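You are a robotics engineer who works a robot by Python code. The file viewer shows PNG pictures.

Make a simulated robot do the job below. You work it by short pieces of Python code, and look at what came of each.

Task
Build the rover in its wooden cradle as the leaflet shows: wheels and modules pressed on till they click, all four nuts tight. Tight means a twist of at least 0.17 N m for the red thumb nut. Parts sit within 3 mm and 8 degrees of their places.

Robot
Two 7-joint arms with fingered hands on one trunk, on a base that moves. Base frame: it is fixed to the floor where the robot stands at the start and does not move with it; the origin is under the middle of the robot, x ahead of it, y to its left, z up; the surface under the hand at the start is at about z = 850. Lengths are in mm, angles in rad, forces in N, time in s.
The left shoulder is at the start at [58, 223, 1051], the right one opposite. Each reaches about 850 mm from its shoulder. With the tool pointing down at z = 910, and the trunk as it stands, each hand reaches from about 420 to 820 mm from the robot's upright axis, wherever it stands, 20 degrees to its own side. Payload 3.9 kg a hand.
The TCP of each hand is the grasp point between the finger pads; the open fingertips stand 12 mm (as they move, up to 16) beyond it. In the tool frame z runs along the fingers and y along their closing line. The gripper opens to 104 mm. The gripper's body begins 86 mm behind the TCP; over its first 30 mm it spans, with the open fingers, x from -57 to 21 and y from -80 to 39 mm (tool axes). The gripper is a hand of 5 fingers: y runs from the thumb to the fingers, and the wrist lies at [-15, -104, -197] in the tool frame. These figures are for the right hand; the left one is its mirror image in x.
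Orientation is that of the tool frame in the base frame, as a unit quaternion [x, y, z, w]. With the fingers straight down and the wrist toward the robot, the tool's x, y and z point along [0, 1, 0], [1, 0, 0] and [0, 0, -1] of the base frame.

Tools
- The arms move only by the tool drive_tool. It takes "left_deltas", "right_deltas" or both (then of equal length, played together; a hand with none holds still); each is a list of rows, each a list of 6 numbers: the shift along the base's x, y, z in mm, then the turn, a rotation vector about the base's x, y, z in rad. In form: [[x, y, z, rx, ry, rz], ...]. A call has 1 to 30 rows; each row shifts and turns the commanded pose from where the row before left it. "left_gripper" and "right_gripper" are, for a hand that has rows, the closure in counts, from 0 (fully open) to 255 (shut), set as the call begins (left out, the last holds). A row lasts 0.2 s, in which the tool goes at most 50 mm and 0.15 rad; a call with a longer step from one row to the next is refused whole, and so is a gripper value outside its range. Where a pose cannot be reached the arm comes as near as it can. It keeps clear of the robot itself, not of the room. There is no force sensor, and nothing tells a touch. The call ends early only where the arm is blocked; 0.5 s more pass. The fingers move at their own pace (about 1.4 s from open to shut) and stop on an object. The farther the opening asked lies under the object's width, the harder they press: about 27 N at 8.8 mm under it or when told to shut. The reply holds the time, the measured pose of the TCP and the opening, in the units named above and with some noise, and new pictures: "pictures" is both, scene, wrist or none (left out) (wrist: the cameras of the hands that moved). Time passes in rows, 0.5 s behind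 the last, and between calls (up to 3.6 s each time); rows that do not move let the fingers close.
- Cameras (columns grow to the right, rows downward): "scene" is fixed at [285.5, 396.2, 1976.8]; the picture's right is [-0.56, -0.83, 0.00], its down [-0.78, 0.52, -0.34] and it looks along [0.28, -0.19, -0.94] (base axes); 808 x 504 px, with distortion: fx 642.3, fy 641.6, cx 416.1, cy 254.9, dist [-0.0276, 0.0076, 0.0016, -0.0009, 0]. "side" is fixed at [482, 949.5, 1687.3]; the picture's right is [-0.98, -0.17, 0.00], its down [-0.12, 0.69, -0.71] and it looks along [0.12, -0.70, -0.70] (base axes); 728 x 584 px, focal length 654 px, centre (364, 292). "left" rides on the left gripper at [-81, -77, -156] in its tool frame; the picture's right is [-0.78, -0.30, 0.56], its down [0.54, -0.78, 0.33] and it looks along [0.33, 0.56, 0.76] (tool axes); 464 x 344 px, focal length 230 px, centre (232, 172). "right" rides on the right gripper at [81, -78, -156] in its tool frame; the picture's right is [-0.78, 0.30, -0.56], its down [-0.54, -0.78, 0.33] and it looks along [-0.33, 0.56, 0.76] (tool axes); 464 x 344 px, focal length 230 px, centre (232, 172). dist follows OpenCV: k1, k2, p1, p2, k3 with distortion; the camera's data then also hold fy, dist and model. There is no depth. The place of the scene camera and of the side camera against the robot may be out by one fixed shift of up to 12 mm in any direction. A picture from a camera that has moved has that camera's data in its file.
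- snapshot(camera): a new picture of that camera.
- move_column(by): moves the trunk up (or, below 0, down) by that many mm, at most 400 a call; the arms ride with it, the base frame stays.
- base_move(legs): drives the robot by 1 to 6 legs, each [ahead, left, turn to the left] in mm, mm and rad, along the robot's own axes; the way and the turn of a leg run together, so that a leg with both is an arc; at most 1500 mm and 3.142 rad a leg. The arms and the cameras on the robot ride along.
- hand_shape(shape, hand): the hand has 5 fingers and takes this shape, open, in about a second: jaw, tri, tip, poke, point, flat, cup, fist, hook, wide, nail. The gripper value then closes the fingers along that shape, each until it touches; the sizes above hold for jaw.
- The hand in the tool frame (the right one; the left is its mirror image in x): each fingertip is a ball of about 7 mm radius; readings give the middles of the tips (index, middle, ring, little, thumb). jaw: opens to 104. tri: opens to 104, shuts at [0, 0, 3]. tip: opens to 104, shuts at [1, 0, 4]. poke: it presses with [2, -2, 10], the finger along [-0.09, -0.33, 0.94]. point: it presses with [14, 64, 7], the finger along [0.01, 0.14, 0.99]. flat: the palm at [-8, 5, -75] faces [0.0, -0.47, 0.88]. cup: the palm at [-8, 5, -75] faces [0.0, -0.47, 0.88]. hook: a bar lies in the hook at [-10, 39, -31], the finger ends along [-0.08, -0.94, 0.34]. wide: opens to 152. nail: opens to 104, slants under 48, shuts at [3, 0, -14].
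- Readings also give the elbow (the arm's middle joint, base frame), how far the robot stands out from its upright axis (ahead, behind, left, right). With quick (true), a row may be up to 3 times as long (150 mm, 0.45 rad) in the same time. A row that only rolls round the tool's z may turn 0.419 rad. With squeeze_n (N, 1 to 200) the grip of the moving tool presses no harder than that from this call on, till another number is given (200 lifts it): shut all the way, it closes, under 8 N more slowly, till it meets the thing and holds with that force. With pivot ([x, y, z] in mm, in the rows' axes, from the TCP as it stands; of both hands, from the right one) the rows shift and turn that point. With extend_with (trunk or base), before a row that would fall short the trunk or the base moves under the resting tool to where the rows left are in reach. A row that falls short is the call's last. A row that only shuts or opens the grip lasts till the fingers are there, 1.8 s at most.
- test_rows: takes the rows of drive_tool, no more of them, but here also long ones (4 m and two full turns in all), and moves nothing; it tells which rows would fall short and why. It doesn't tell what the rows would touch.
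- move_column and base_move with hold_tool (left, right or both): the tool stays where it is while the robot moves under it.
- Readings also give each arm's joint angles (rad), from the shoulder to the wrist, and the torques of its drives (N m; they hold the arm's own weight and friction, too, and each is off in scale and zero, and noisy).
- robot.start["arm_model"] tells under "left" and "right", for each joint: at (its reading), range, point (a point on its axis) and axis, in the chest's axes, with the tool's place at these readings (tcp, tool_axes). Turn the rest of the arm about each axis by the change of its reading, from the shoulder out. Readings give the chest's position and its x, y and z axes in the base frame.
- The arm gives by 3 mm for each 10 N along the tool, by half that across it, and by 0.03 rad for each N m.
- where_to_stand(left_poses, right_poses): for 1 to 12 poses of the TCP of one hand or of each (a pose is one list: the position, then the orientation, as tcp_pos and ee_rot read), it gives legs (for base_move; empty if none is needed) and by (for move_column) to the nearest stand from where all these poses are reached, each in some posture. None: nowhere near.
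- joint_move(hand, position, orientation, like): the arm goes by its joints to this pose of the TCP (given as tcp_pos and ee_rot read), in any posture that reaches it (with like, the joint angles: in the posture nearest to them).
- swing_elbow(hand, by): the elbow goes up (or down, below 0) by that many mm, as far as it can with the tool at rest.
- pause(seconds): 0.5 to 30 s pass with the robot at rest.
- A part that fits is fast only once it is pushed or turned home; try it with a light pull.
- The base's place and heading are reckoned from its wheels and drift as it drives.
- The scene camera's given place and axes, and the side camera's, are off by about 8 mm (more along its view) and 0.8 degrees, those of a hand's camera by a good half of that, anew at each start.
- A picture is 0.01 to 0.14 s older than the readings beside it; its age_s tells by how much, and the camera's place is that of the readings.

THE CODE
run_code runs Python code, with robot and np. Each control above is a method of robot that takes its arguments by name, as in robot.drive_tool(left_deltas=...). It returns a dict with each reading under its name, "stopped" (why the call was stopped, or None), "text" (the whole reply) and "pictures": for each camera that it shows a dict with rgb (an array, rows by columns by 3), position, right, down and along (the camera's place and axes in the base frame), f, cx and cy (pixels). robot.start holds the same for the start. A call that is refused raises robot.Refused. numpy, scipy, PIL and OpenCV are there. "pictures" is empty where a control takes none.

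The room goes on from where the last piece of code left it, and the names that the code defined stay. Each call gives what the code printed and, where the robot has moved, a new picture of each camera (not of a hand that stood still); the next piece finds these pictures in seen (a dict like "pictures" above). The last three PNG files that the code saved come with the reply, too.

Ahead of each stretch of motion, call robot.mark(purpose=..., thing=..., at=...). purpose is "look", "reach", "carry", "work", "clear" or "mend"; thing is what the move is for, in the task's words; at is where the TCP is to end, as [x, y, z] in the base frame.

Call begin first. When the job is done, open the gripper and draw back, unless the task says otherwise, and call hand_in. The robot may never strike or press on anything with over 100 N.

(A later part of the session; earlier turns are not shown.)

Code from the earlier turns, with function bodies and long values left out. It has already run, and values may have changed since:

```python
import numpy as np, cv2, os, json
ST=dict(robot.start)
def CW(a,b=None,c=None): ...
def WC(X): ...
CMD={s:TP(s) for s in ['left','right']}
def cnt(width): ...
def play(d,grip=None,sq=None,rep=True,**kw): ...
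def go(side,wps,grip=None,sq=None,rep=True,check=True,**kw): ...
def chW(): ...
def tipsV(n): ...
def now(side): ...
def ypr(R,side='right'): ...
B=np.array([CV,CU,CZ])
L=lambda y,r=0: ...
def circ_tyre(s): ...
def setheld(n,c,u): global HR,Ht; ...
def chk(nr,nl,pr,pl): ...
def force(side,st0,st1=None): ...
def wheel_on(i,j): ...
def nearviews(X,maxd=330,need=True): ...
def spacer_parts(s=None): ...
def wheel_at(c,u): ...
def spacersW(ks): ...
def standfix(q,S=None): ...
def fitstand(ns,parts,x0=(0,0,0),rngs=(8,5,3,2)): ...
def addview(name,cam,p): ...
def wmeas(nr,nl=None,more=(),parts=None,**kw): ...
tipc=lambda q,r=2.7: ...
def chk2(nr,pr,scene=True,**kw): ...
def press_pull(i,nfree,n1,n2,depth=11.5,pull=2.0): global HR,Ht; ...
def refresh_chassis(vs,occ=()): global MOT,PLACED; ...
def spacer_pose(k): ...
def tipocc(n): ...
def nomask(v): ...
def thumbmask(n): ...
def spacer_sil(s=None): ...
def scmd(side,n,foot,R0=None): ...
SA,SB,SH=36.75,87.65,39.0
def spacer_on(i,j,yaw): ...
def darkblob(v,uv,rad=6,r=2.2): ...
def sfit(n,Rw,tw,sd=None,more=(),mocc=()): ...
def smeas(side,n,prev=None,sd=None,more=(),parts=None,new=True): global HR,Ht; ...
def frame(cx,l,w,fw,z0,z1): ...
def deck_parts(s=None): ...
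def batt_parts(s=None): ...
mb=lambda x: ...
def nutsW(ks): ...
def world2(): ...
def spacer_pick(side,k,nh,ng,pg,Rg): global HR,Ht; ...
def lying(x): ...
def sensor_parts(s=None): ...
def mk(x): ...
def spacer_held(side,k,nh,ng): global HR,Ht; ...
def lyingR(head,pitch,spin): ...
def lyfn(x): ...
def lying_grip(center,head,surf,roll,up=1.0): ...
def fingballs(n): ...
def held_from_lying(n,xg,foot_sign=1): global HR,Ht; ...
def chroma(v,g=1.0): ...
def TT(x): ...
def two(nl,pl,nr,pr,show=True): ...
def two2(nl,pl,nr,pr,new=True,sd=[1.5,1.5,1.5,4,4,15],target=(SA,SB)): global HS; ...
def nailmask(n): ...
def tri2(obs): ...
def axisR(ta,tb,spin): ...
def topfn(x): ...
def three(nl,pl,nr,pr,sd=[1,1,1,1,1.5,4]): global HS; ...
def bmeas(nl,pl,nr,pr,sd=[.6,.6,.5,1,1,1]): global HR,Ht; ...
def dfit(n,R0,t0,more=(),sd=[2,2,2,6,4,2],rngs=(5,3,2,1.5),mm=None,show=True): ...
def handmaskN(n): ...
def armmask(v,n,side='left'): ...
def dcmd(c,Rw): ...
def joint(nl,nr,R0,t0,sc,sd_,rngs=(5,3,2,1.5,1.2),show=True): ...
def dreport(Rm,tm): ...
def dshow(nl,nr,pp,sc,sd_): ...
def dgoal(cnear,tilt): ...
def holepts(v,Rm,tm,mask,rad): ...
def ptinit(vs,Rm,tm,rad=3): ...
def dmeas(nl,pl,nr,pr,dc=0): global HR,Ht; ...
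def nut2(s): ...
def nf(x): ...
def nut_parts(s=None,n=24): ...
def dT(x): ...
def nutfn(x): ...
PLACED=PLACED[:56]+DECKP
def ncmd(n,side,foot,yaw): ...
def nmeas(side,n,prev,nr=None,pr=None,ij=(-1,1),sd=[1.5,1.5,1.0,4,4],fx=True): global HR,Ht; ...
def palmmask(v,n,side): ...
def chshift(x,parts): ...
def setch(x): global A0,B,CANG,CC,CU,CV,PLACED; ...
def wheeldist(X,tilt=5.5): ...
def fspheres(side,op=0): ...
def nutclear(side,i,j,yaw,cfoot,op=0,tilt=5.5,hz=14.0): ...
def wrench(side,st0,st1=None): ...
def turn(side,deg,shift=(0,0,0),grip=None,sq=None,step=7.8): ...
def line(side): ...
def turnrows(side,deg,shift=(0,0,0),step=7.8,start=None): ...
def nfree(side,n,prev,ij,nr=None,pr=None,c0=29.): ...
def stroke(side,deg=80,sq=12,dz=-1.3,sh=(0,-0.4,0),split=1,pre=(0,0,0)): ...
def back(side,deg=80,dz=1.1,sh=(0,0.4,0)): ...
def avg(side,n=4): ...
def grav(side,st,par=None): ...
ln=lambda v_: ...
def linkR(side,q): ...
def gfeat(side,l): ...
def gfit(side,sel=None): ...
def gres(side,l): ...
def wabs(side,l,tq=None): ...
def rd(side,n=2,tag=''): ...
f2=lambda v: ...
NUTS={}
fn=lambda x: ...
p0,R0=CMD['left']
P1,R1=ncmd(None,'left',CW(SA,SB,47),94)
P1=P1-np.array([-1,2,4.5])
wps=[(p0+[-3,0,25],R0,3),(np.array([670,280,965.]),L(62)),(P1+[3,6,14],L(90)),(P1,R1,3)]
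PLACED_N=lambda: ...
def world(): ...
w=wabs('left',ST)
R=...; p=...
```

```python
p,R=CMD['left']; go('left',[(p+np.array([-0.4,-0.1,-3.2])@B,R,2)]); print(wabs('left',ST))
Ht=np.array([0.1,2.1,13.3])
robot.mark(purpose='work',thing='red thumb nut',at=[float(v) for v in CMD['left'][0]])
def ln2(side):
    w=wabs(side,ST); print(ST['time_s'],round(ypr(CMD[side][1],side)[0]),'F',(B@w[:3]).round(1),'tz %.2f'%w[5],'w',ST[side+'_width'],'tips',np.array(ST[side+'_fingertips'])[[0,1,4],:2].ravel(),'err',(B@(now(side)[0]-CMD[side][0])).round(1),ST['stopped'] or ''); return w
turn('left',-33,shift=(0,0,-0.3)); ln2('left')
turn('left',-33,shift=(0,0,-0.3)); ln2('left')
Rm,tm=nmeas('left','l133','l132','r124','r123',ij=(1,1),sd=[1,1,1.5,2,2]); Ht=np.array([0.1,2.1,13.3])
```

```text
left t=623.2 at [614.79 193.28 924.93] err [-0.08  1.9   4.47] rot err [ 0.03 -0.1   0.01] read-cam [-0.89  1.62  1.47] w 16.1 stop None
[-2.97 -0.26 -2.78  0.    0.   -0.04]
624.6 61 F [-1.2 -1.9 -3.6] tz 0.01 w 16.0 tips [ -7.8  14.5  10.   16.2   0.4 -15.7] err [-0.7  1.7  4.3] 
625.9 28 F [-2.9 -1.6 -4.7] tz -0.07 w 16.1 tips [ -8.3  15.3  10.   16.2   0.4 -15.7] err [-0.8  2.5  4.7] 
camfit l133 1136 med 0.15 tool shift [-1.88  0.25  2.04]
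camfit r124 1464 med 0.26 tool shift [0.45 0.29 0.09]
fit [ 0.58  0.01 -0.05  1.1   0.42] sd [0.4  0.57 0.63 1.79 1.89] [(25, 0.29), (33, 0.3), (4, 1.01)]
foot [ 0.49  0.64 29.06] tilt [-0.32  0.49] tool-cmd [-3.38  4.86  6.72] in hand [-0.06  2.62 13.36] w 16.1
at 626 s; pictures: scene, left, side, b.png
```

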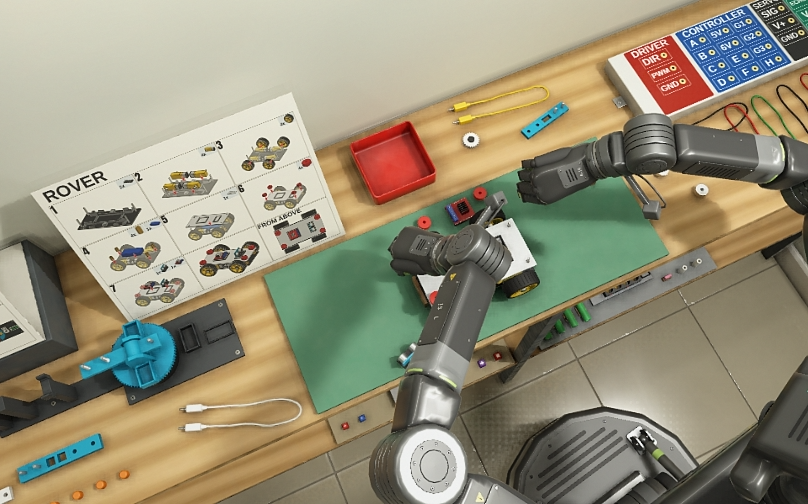

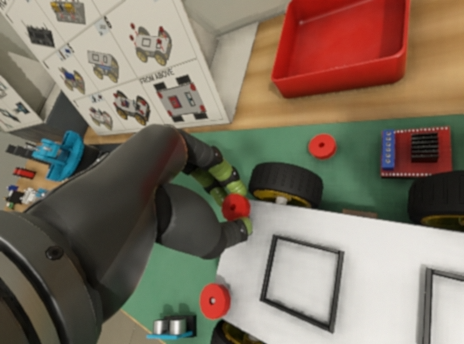

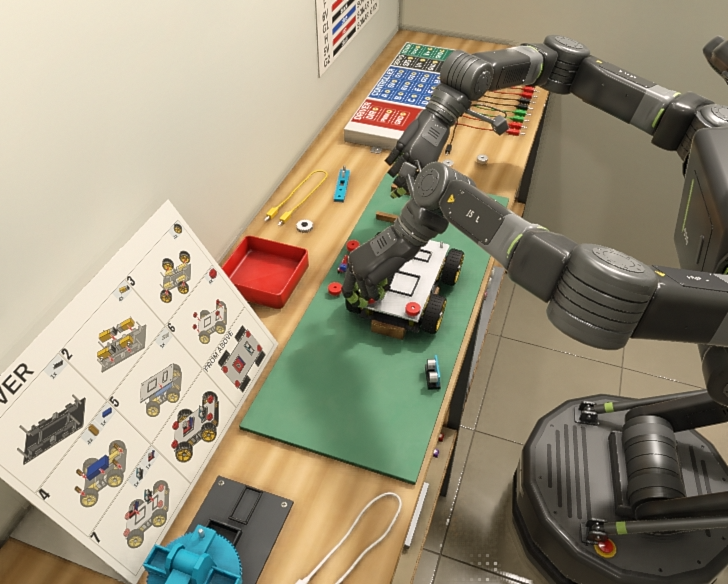

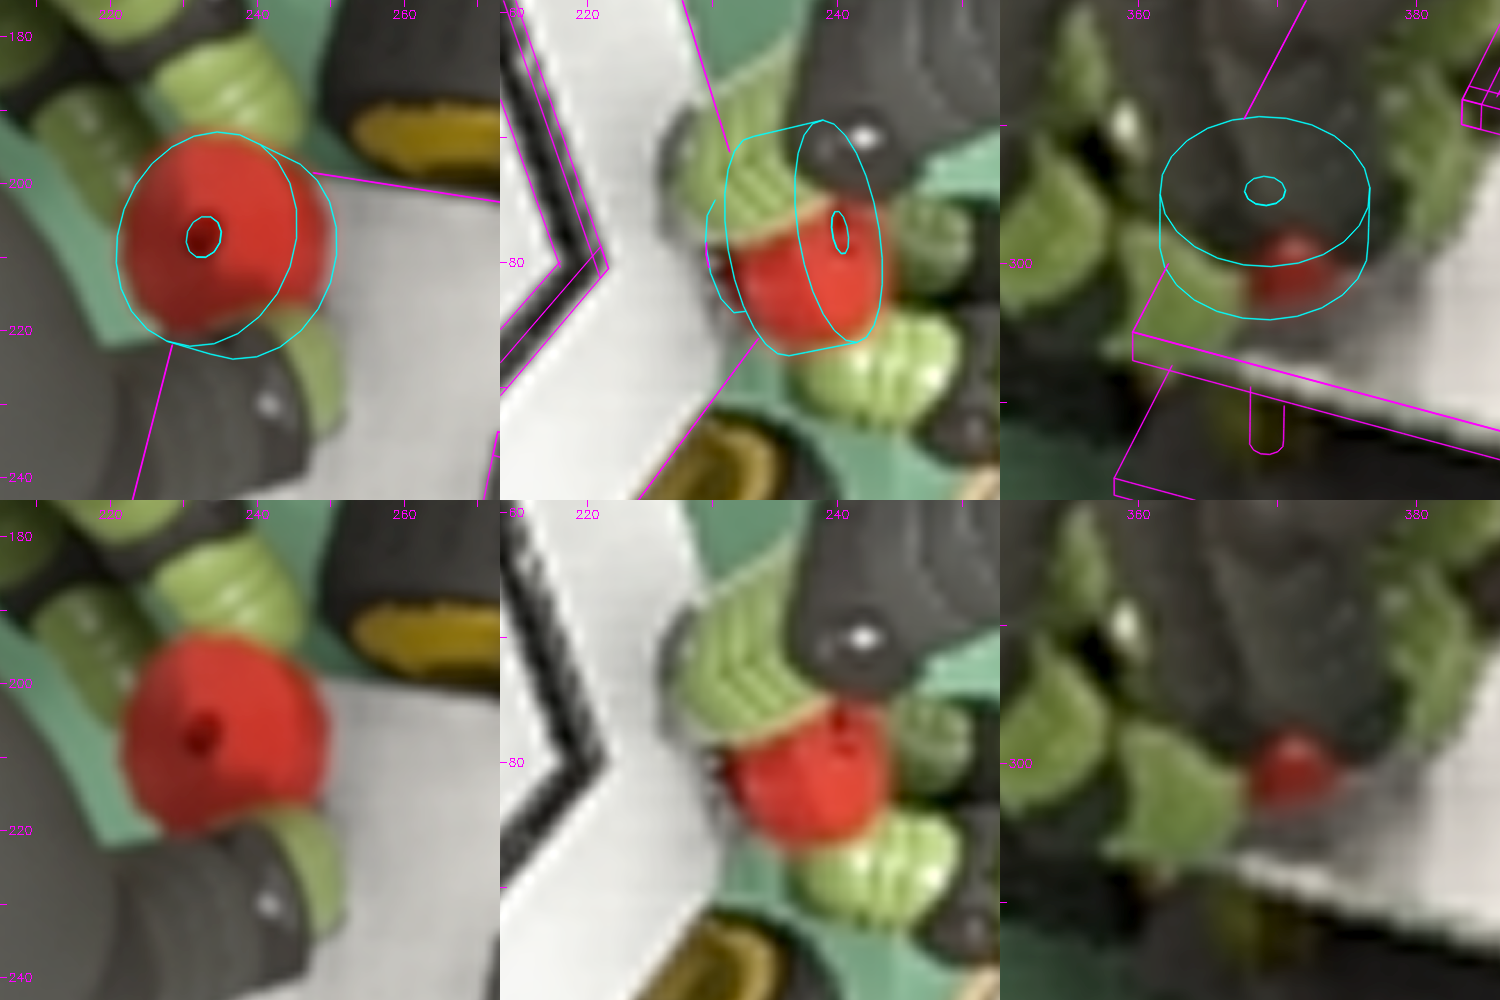

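```python
NST={'FL':1}
def cyc(side,key,deg,n,dzb=0.8,dzs=-0.8,sh=(0,0,0),pre=(0,0,0),sq=12,op=30,lim=-0.14):
    for k in range(n):
        rows=np.vstack([np.tile([0,0,dzb/2,0,0,0],(2,1)),turnrows(side,deg,(-np.array(sh)+(np.array(pre) if k==0 else 0))@B,step=8.4)])
        play({side:rows},{side:cnt(op)},rep=False); wb=wabs(side,ST); eb=B@(now(side)[0]-CMD[side][0])
        rows=np.vstack([np.zeros((2,6)),turnrows(side,-deg,np.array(sh)@B+[0,0,dzs],step=8.4)])
        play({side:rows},{side:255},sq,rep=False); NST[key]+=1; print(NST[key],'back F',(B@wb[:3]).round(1),eb.round(1),'|',end=' '); w=ln2(side)
        if np.linalg.norm(w[:3])>8.5 or ST[side+'_width']<12.5 or w[5]<lim or ST['stopped']: print('halt'); break
cyc('left','FL',66,1,dzb=1.8,dzs=-0.8,pre=(0.7,0.3,0))
cyc('left','FL',66,2)
```

```text
2 back F [0.1 0.1 0.1] [-1.1  0.8  2.8] | 632.3 28 F [ 1.2 -0.1 -0.7] tz -0.06 w 18.0 tips [ -8.   17.    8.4  16.1  -1.1 -16.4] err [-0.2  1.6  3.7] 
3 back F [0.3 0.5 0.3] [-0.7  0.6  2.6] | 639.0 28 F [-0.9  0.  -0.6] tz -0.05 w 20.0 tips [ -8.   17.    9.1  15.7  -1.8 -14.5] err [-1.9  0.6  3.8] 
4 back F [-0.   0.2 -0.7] [-1.3  0.1  2.4] | 645.4 28 F [ 1.9 -2.5 -1.3] tz -0.13 w 17.2 tips [ -8.6  16.8   8.7  16.2  -3.2 -14.9] err [-1.8  2.9  2.6]
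at 645 s; pictures: scene, side
```

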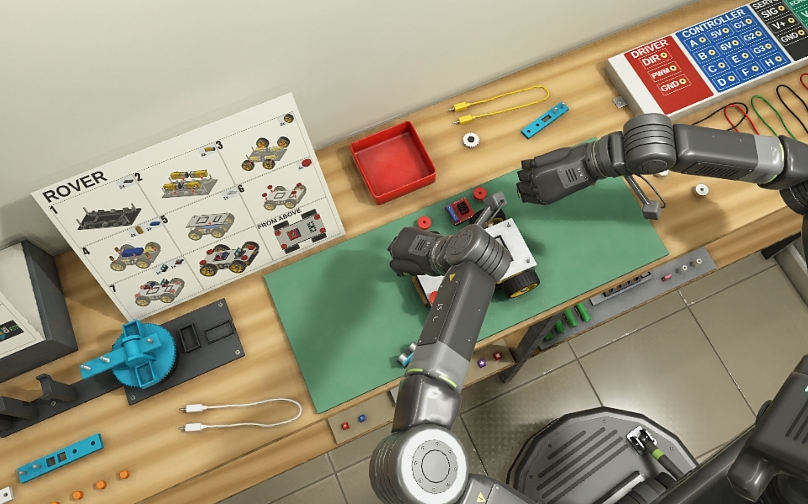

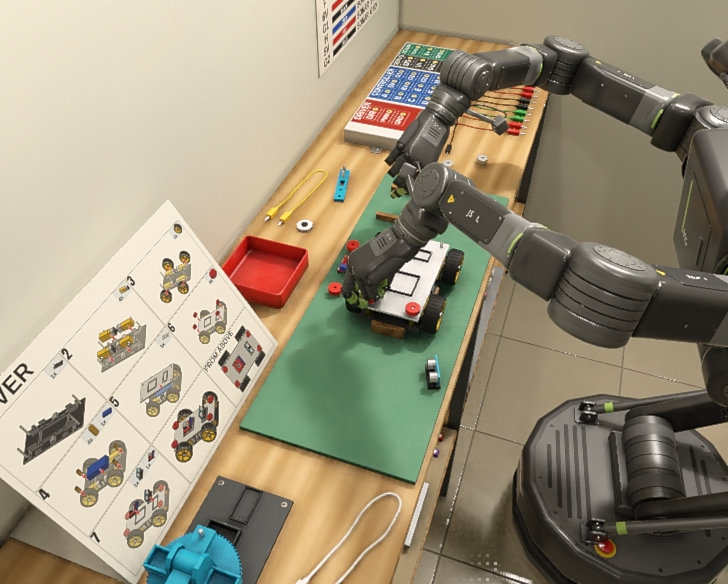

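```python
x=nfree('left','l134','l133',(1,1),'r125','r124',c0=28.8)
T=np.array([WC(t) for t in tipsV('l134')[[0,1,4]]]); print(T-[SA,SB,0],wheeldist(T)-7)
```

```text
fit [ 0.03  0.15 29.32 -0.02  0.2 ] sd [0.31 0.35 0.53 0.91 0.92] [(20, 0.35), (27, 0.25), (6, 0.69)]
nut in tool [-1.27  1.63 12.35] tool-cmd [-4.45  5.59  4.97]
[[ 16.49   3.76  37.98]
 [  5.36  17.02  38.6 ]
 [-11.82 -11.5   38.5 ]] [ 2.59 17.55 25.4 ]
at 645 s; pictures: b.png
```

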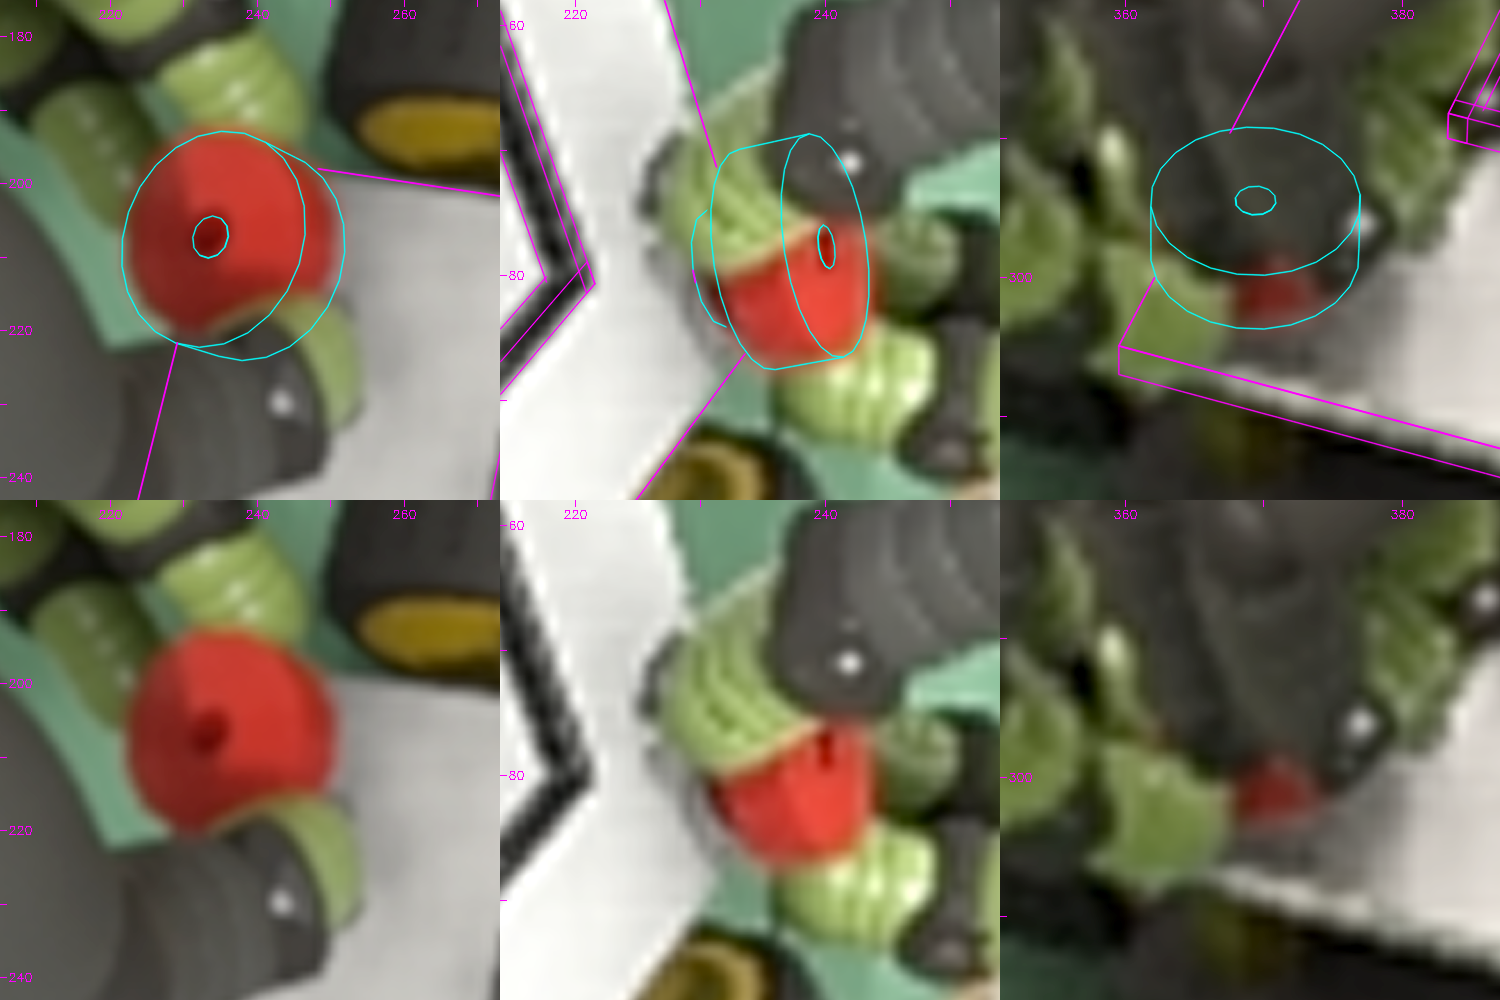

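```python
cyc('left','FL',66,1,dzb=1.2,dzs=-0.7,pre=(0.2,-0.3,0),lim=-0.17)
cyc('left','FL',66,7,dzb=0.7,dzs=-0.7,lim=-0.17)
x=nfree('left','l135','l134',(1,1),'r126','r125',c0=28.2)
T=np.array([WC(t) for t in tipsV('l135')[[0,1,4]]]); print(T-[SA,SB,0],wheeldist(T)-7)
```

```text
5 back F [0.2 0.3 0.1] [-0.2  0.6  0.8] | 652.0 28 F [1.4 0.5 0.2] tz -0.11 w 20.3 tips [ -7.9  18.8   9.4  16.7   0.1 -15.2] err [-1.6  1.   2.2] 
6 back F [-0.2  0.  -0.5] [-1.   1.1  2.5] | 658.8 28 F [-0.3 -1.5 -0.8] tz -0.15 w 19.9 tips [ -9.   16.8   8.8  15.1  -0.5 -16. ] err [-2.3  3.   3.2] 
7 back F [ 0.7 -0.  -0.4] [1.  0.4 2.9] | 665.9 28 F [-0.1 -3.2 -2.4] tz -0.16 w 18.6 tips [ -9.1  16.9   9.3  16.4  -2.2 -14.3] err [-1.9  3.4  3. ] 
8 back F [ 0.3  0.1 -0.5] [1.2 1.4 0.9] | 673.3 28 F [ 0.6 -2.3 -1.9] tz -0.10 w 18.8 tips [ -7.9  17.3   9.   15.5  -2.9 -15.5] err [-0.4  1.4  2.8] 
9 back F [ 0.2 -0.3  1.6] [0.3 0.9 1.5] | 680.0 28 F [ 0.4 -0.9 -1.1] tz 0.02 w 21.4 tips [ -7.9  16.6   9.   15.4   0.  -15.4] err [-0.   1.6  1.9] 
10 back F [ 0.4 -0.1 -0.1] [-0.9  1.1  2.1] | 686.3 28 F [ 0.8 -0.2 -3.1] tz -0.11 w 19.2 tips [ -8.1  17.    8.8  16.2  -2.7 -15.3] err [-1.   1.7  1.5] 
11 back F [-0.4  0.2 -0.1] [-1.1 -0.4  0.5] | 692.8 28 F [ 1.8 -3.  -0.1] tz -0.09 w 17.6 tips [ -9.2  17.2   8.9  15.1  -2.2 -15.1] err [-1.2  3.1  0.9] 
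12 back F [ 0.  0. -0.] [0.5 1.2 0.9] | 699.0 28 F [-0.1 -3.9  0. ] tz -0.07 w 17.7 tips [ -8.5  17.6   8.5  14.6  -2.1 -16.1] err [-1.3  2.4  0.3] 
fit [ 0.13  0.17 28.52 -0.04  0.33] sd [0.29 0.35 0.51 0.91 0.9 ] [(26, 0.21), (30, 0.22), (4, 0.7)]
nut in tool [-1.58  0.98 11.98] tool-cmd [-4.23  6.47  3.31]
[[ 17.43   5.11  35.43]
 [  4.5   16.54  37.43]
 [-12.92 -10.87  37.38]] [ 1.53 17.25 26.39]
at 699 s; pictures: scene, side, b.png
```

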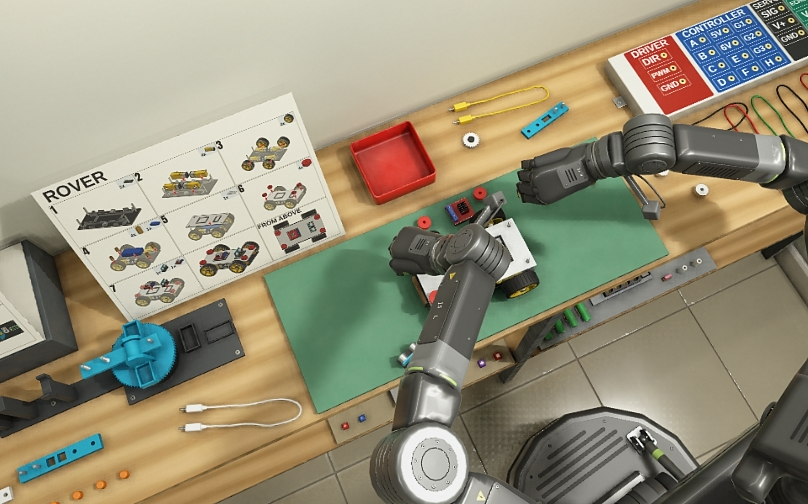

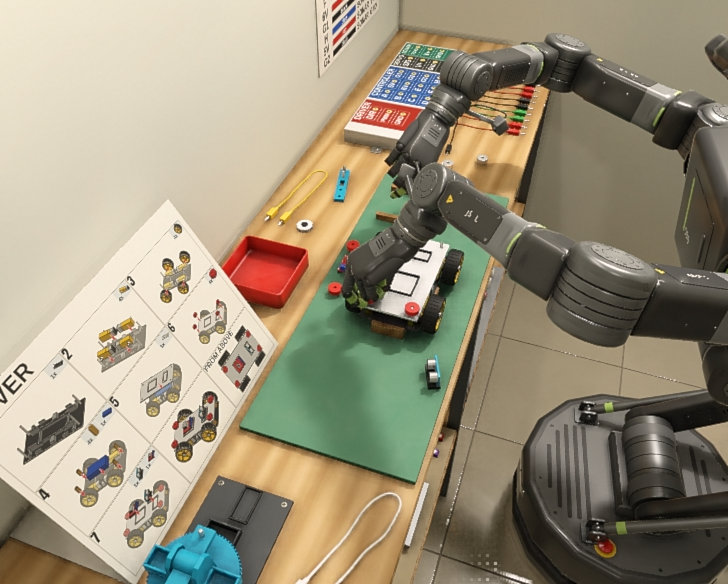

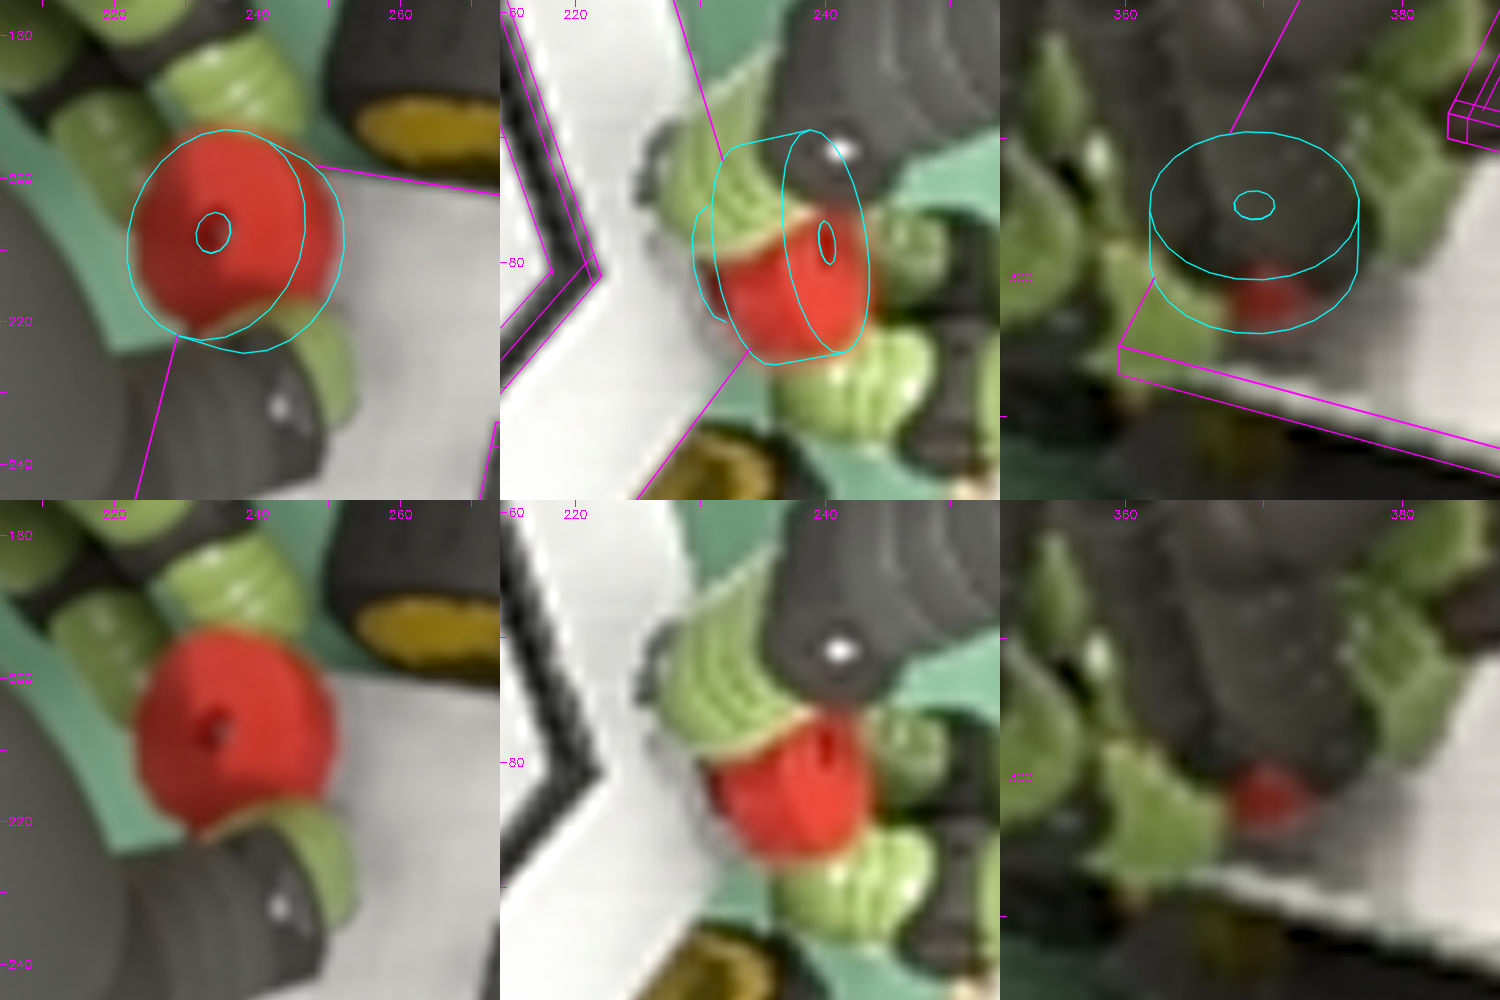

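```python
cyc('left','FL',66,1,dzb=2.2,dzs=-0.7,pre=(0.3,-0.4,0),lim=-0.19)
cyc('left','FL',66,7,dzb=0.7,dzs=-0.7,lim=-0.19)
x=nfree('left','l136','l135',(1,1),'r127','r126',c0=27.5)
T=np.array([WC(t) for t in tipsV('l136')[[0,1,4]]]); print(T-[SA,SB,0],wheeldist(T)-7)
```

```text
13 back F [-0.3  0.3 -0.7] [0.9 0.7 1.6] | 704.6 28 F [ 1.   1.  -1.1] tz -0.11 w 19.6 tips [ -7.8  18.2   9.4  18.4  -0.9 -14.1] err [-1.3  0.8  1.8] 
14 back F [-0.7 -0.4 -0.2] [ 0.4 -0.   2.8] | 711.0 28 F [ 4.1  0.3 -0.7] tz -0.12 w 19.3 tips [ -9.7  17.6   9.8  18.   -1.3 -13.1] err [-1.9  1.   2. ] 
15 back F [-0.   0.2 -0.2] [-0.3  0.1  1.1] | 717.6 28 F [ 1.8 -4.6 -1.6] tz -0.13 w 17.1 tips [ -8.5  15.2   8.8  14.1  -2.2 -16.3] err [-0.9  4.3  1.9] 
16 back F [-0.1  0.5 -0.8] [0.2 1.7 2.3] | 724.3 28 F [-1.1 -2.1 -3. ] tz -0.03 w 18.8 tips [ -7.6  16.6   9.4  15.3  -2.6 -15.1] err [-0.1  3.7  2.1] 
17 back F [0.4 0.4 0. ] [-1.   0.1 -0.1] | 730.8 28 F [ 3.6 -0.4 -0.2] tz -0.07 w 18.4 tips [ -9.   18.8   8.7  16.7  -1.3 -14. ] err [-2.4  1.8  0.4] 
18 back F [ 0.2  0.5 -0.9] [-0.6  1.4  0.5] | 737.6 28 F [-0.8 -3.3 -1.3] tz -0.10 w 16.7 tips [ -9.2  18.5   8.5  16.5  -1.1 -15.1] err [-1.7  2.3  1.4] 
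19 back F [ 0.6  1.1 -0.3] [-1.4  1.3 -0.6] | 743.9 28 F [-1.  -5.  -0.3] tz -0.13 w 18.4 tips [ -8.3  16.3   9.3  15.3  -3.5 -14.6] err [-0.8  3.8  1.5] 
20 back F [-0.1 -0.6  0.8] [ 0.  -0.2  0.1] | 750.7 28 F [ 3.4 -1.2 -1.6] tz -0.04 w 18.4 tips [ -9.1  18.8   8.8  15.3  -0.2 -14. ] err [-2.1  2.8  0.4] 
fit [ 0.1   0.23 27.24 -0.11  0.19] sd [0.3  0.35 0.54 0.93 0.92] [(24, 0.4), (32, 0.34), (4, 1.19)]
nut in tool [-1.49  2.79 12.94] tool-cmd [-5.93  5.78  1.48]
[[ 17.36   4.19  35.89]
 [  3.53  16.08  36.65]
 [-13.9   -9.13  36.78]] [ 1.21 17.27 27.31]
at 751 s; pictures: scene, side, b.png
```

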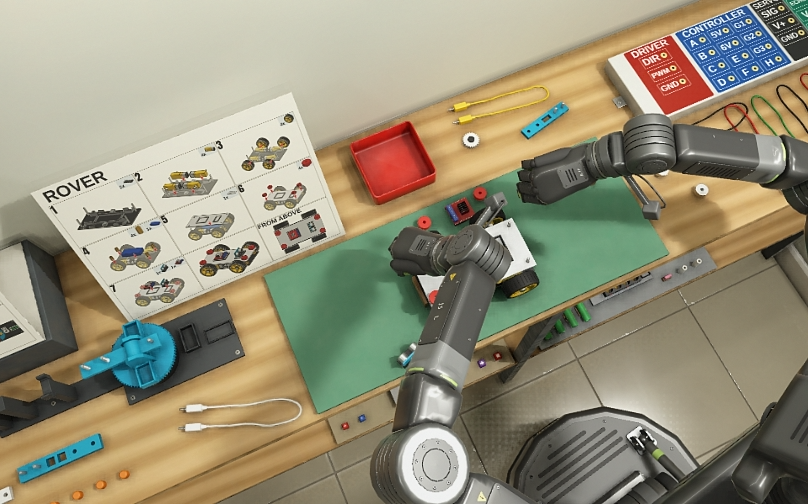

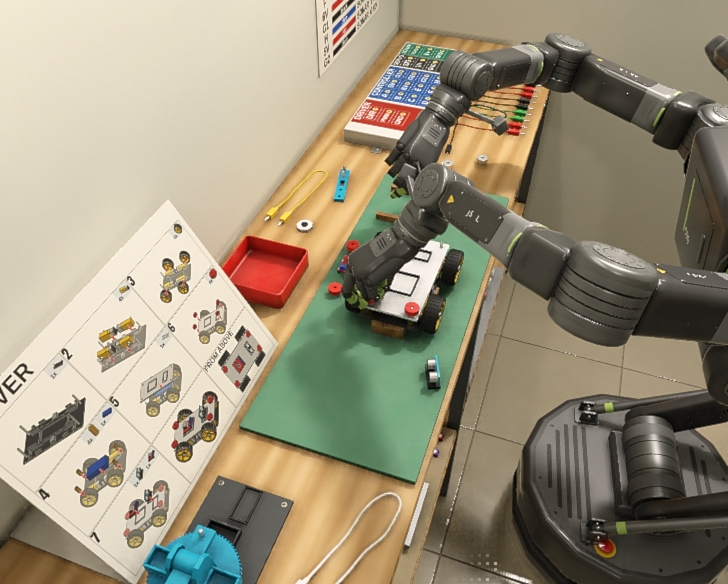

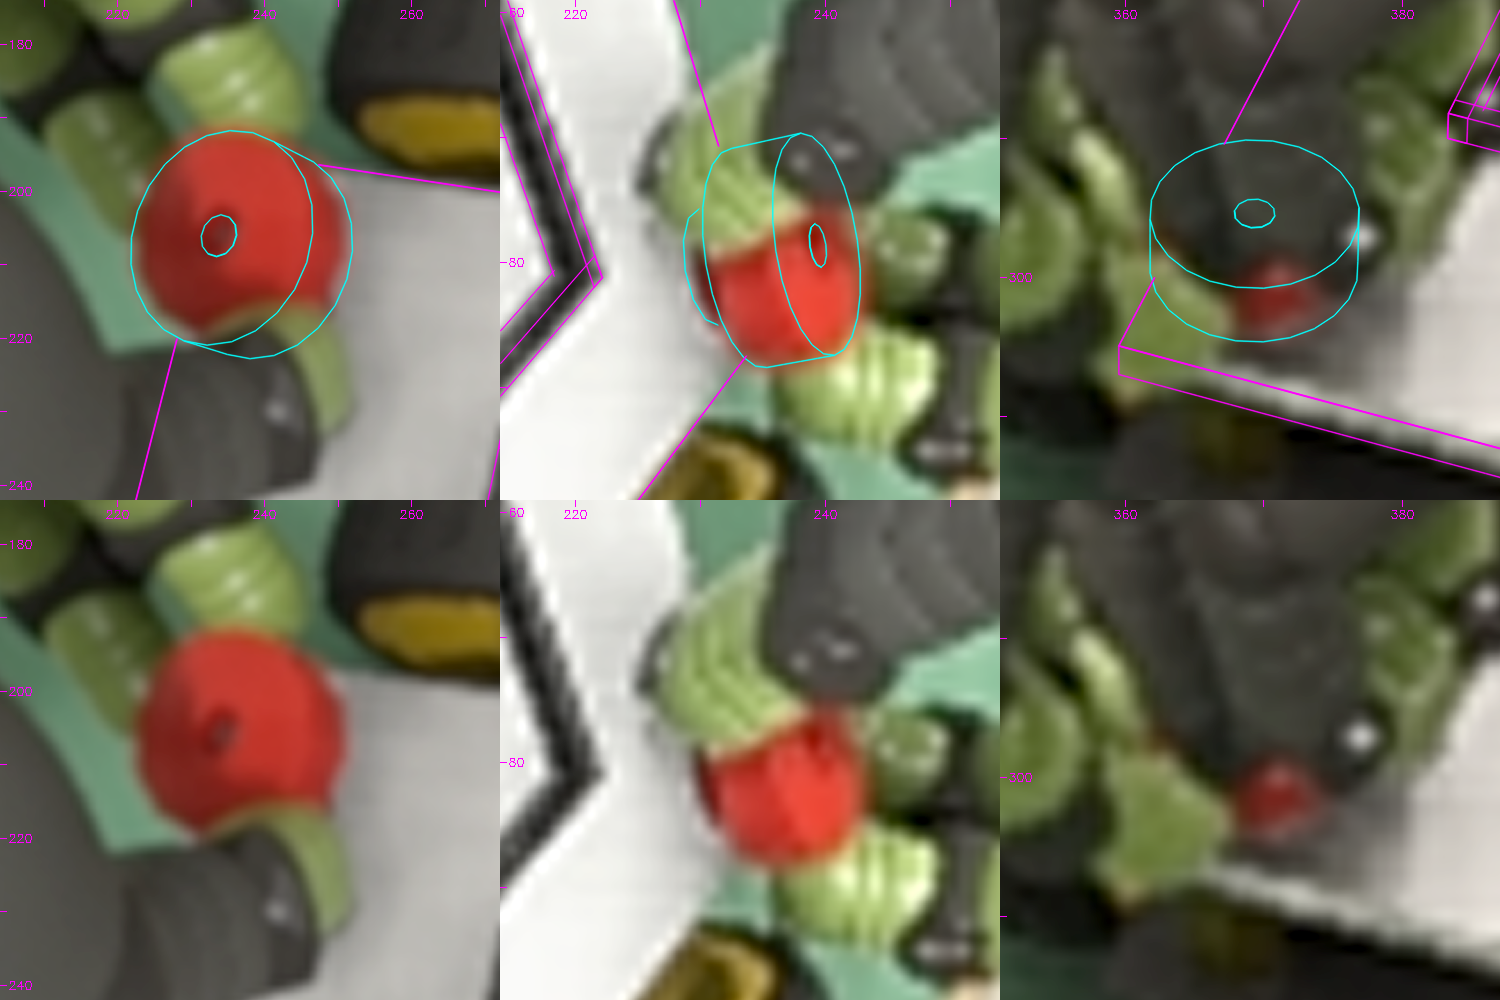

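```python
def cyc2(side,key,deg,n,dzb=0.4,dzs=-0.4,pre=(0,0,0),sq=17,op=30,lim=-0.19,parts=2):
    for k in range(n):
        rows=np.vstack([np.tile([0,0,(dzb if k==0 else -dzs)/2,0,0,0],(2,1)),turnrows(side,deg,(np.array(pre) if k==0 else np.zeros(3))@B,step=8.4)])
        play({side:rows},{side:cnt(op)},rep=False); wb=wabs(side,ST); eb=B@(now(side)[0]-CMD[side][0]); NST[key]+=1; print(NST[key],'back F',(B@wb[:3]).round(1),'%.2f'%wb[5],eb.round(1))
        for j in range(parts):
            rows=turnrows(side,-deg/parts,[0,0,dzs/parts],step=8.4)
            if j==0: rows=np.vstack([np.zeros((3,6)),rows])
            play({side:rows},{side:255} if j==0 else None,sq,rep=False); w=ln2(side)
            if np.linalg.norm(w[:3])>8.5 or ST[side+'_width']<12 or w[5]<lim or ST['stopped']: print('halt'); return False
    return True
cyc2('left','FL',66,3,dzb=2.7,pre=(0.4,-0.3,0))
```

```text
21 back F [ 0.   0.1 -0.3] 0.05 [-1.4  1.6  0.9]
755.8 61 F [ 3.2 -3.2  1.3] tz -0.08 w 17.8 tips [ -8.2  16.2   8.4  15.4   0.2 -14.8] err [-1.9  2.1 -0.5] 
757.0 28 F [ 2.  -3.   0.3] tz -0.18 w 17.5 tips [ -8.2  16.2   9.1  15.3  -1.1 -15.3] err [-1.4  3.9 -0.4] 
22 back F [-0.3  0.4 -0.7] -0.03 [-0.7 -0.2 -0.3]
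763.5 61 F [1.  0.9 2.7] tz 0.08 w 17.8 tips [ -8.9  17.4   9.8  18.6  -1.  -13.2] err [-1.6  0.4 -0.2] 
764.6 28 F [3.1 0.6 0.5] tz -0.09 w 17.9 tips [ -7.4  16.5   9.1  16.4  -1.  -13.2] err [-2.5  1.2  0.3] 
23 back F [-0.   0.  -0.7] 0.05 [-0.6  0.3 -2. ]
770.6 61 F [ 1.3 -2.   0.5] tz -0.04 w 18.0 tips [ -8.   17.2   8.1  15.6  -1.  -12.9] err [-2.2  1.1 -0.4] 
771.8 28 F [ 2.2 -2.1 -0.3] tz -0.03 w 18.6 tips [ -7.6  17.8   8.7  14.4   0.6 -14.7] err [-1.6  2.7 -0.3]
at 772 s; pictures: scene, side
```

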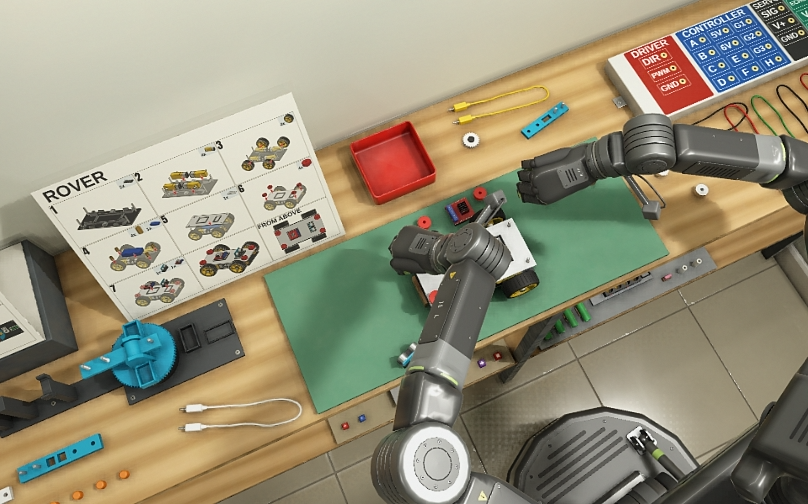

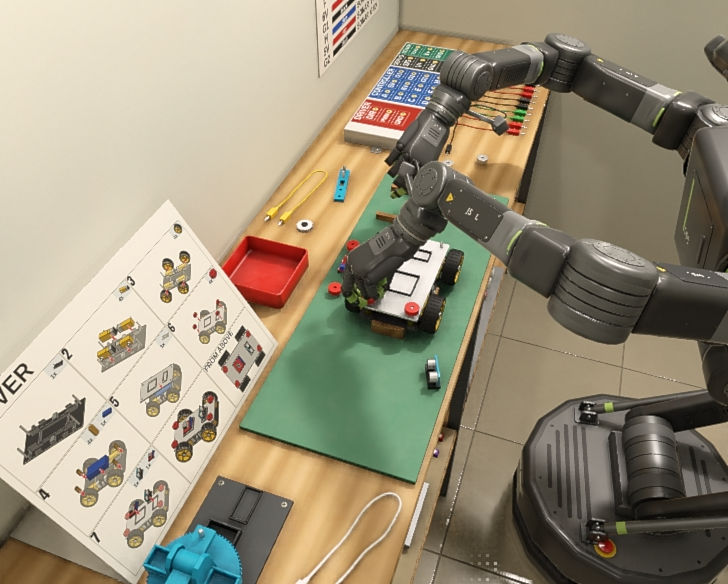

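```python
ZT={'left':CMD['left'][0][2]+0.5}
def cyc3(side,key,deg,n,pre=(0,0,0),**kw):
    for k in range(n):
        dz=float(np.clip(ZT[side]-now(side)[0][2],-1.5,1.5))*0.8
        if not cyc2(side,key,deg,1,dzb=0.4+dz,pre=pre if k==0 else (0,0,0),**kw): return False
    return True
cyc3('left','FL',66,4,pre=(0.4,-0.2,0))
```

```text
24 back F [ 0.5  0.9 -1.4] -0.07 [-1.3  0.1 -0.7]
778.0 61 F [-0.1 -1.9  1.9] tz -0.02 w 18.6 tips [ -9.3  16.2   9.5  17.8  -1.2 -14.8] err [-1.2  3.  -0.5] 
779.3 28 F [-0.  -1.4  0.5] tz -0.08 w 18.6 tips [ -8.5  15.2   9.5  17.8   0.2 -14.8] err [-1.7  2.2 -0.2] 
25 back F [-0.2  0.5  0.4] -0.02 [-1.1  0.6  1.1]
785.2 61 F [ 1.4 -2.1  0.7] tz -0.09 w 17.4 tips [ -9.   16.8  10.4  15.1  -0.4 -13.3] err [-2.1  1.7 -0.6] 
786.6 28 F [ 3.5 -3.3 -0.9] tz -0.10 w 17.0 tips [ -9.   16.8  10.3  15.3  -1.2 -13.4] err [-2.9  2.  -1.2] 
26 back F [-0.3 -0.2  0.3] 0.07 [-0.9  0.1 -0.3]
792.4 61 F [ 4.5 -0.2  1.7] tz -0.14 w 18.5 tips [ -9.8  19.7  10.1  16.4  -2.9 -12.1] err [-3.   1.  -0.2] 
793.7 28 F [ 4.5 -0.6  1. ] tz -0.32 w 18.8 tips [ -9.3  18.4  10.4  15.8  -2.2 -12.5] err [-3.4  2.4 -0.6] 
halt
at 794 s; pictures: scene, side
```

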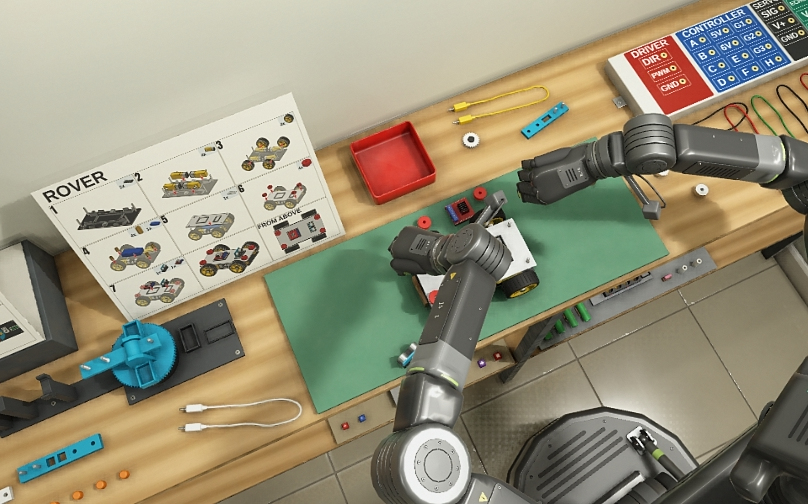

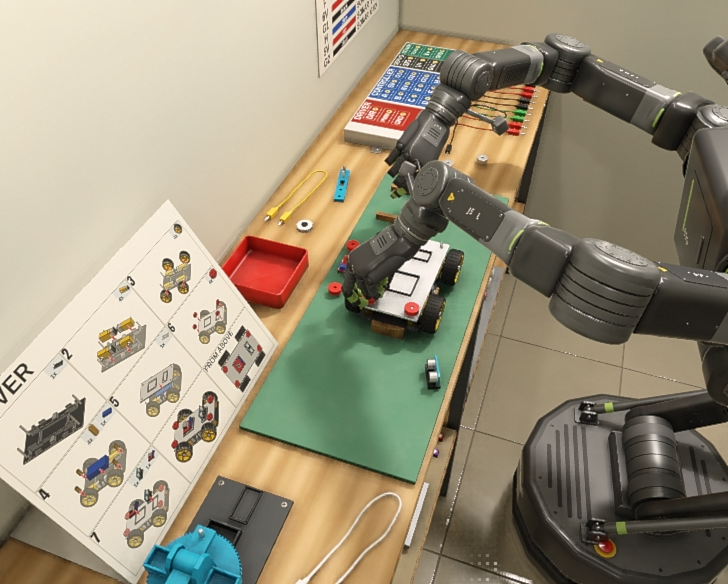

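```python
w=rd('left',3,'held')
play({'left':np.zeros((2,6))},{'left':cnt(31)},rep=False); w0=rd('left',3,'open'); print('twist',w[5]-w0[5])
x=nfree('left','l137','l136',(1,1),'r128','r127',c0=26.6)
T=np.array([WC(t) for t in tipsV('l137')[[0,1,4]]]); print(T-[SA,SB,0],wheeldist(T)-7)
```

```text
held 28 F [ 4.5 -1.7  0.7] tz -0.237 [np.float64(-0.32), np.float64(-0.23), np.float64(-0.21), np.float64(-0.19)] w [18.8, 18.7, 18.7, 18.7] tips [ -8.8  19.    3.9  10.3  16.3   3.   -0.7 -12.8   1.9] err [-3.4  2.1 -0.2]
open 28 F [ 0.  -0.1 -0.1] tz 0.000 [np.float64(0.01), np.float64(0.05), np.float64(-0.04), np.float64(-0.03)] w [32.4, 32.4, 32.4, 32.4] tips [ -8.7  22.5   4.1   8.8  23.1   4.3   0.1 -23.1   3.3] err [-1.2  1.8  0.7]
twist -0.23693437897819852
fit [ 0.41  0.27 26.77 -0.24  0.55] sd [0.27 0.34 0.41 0.89 0.88] [(42, 0.52), (39, 0.15), (12, 1.05)]
nut in tool [ 0.37  3.62 17.84] tool-cmd [-5.91  4.5   2.12]
[[ 20.82   5.06  40.48]
 [ 10.41  19.13  40.12]
 [-20.36 -16.4   41.48]] [ 4.07 17.19 34.19]
at 799 s; pictures: scene, left, side, b.png
```

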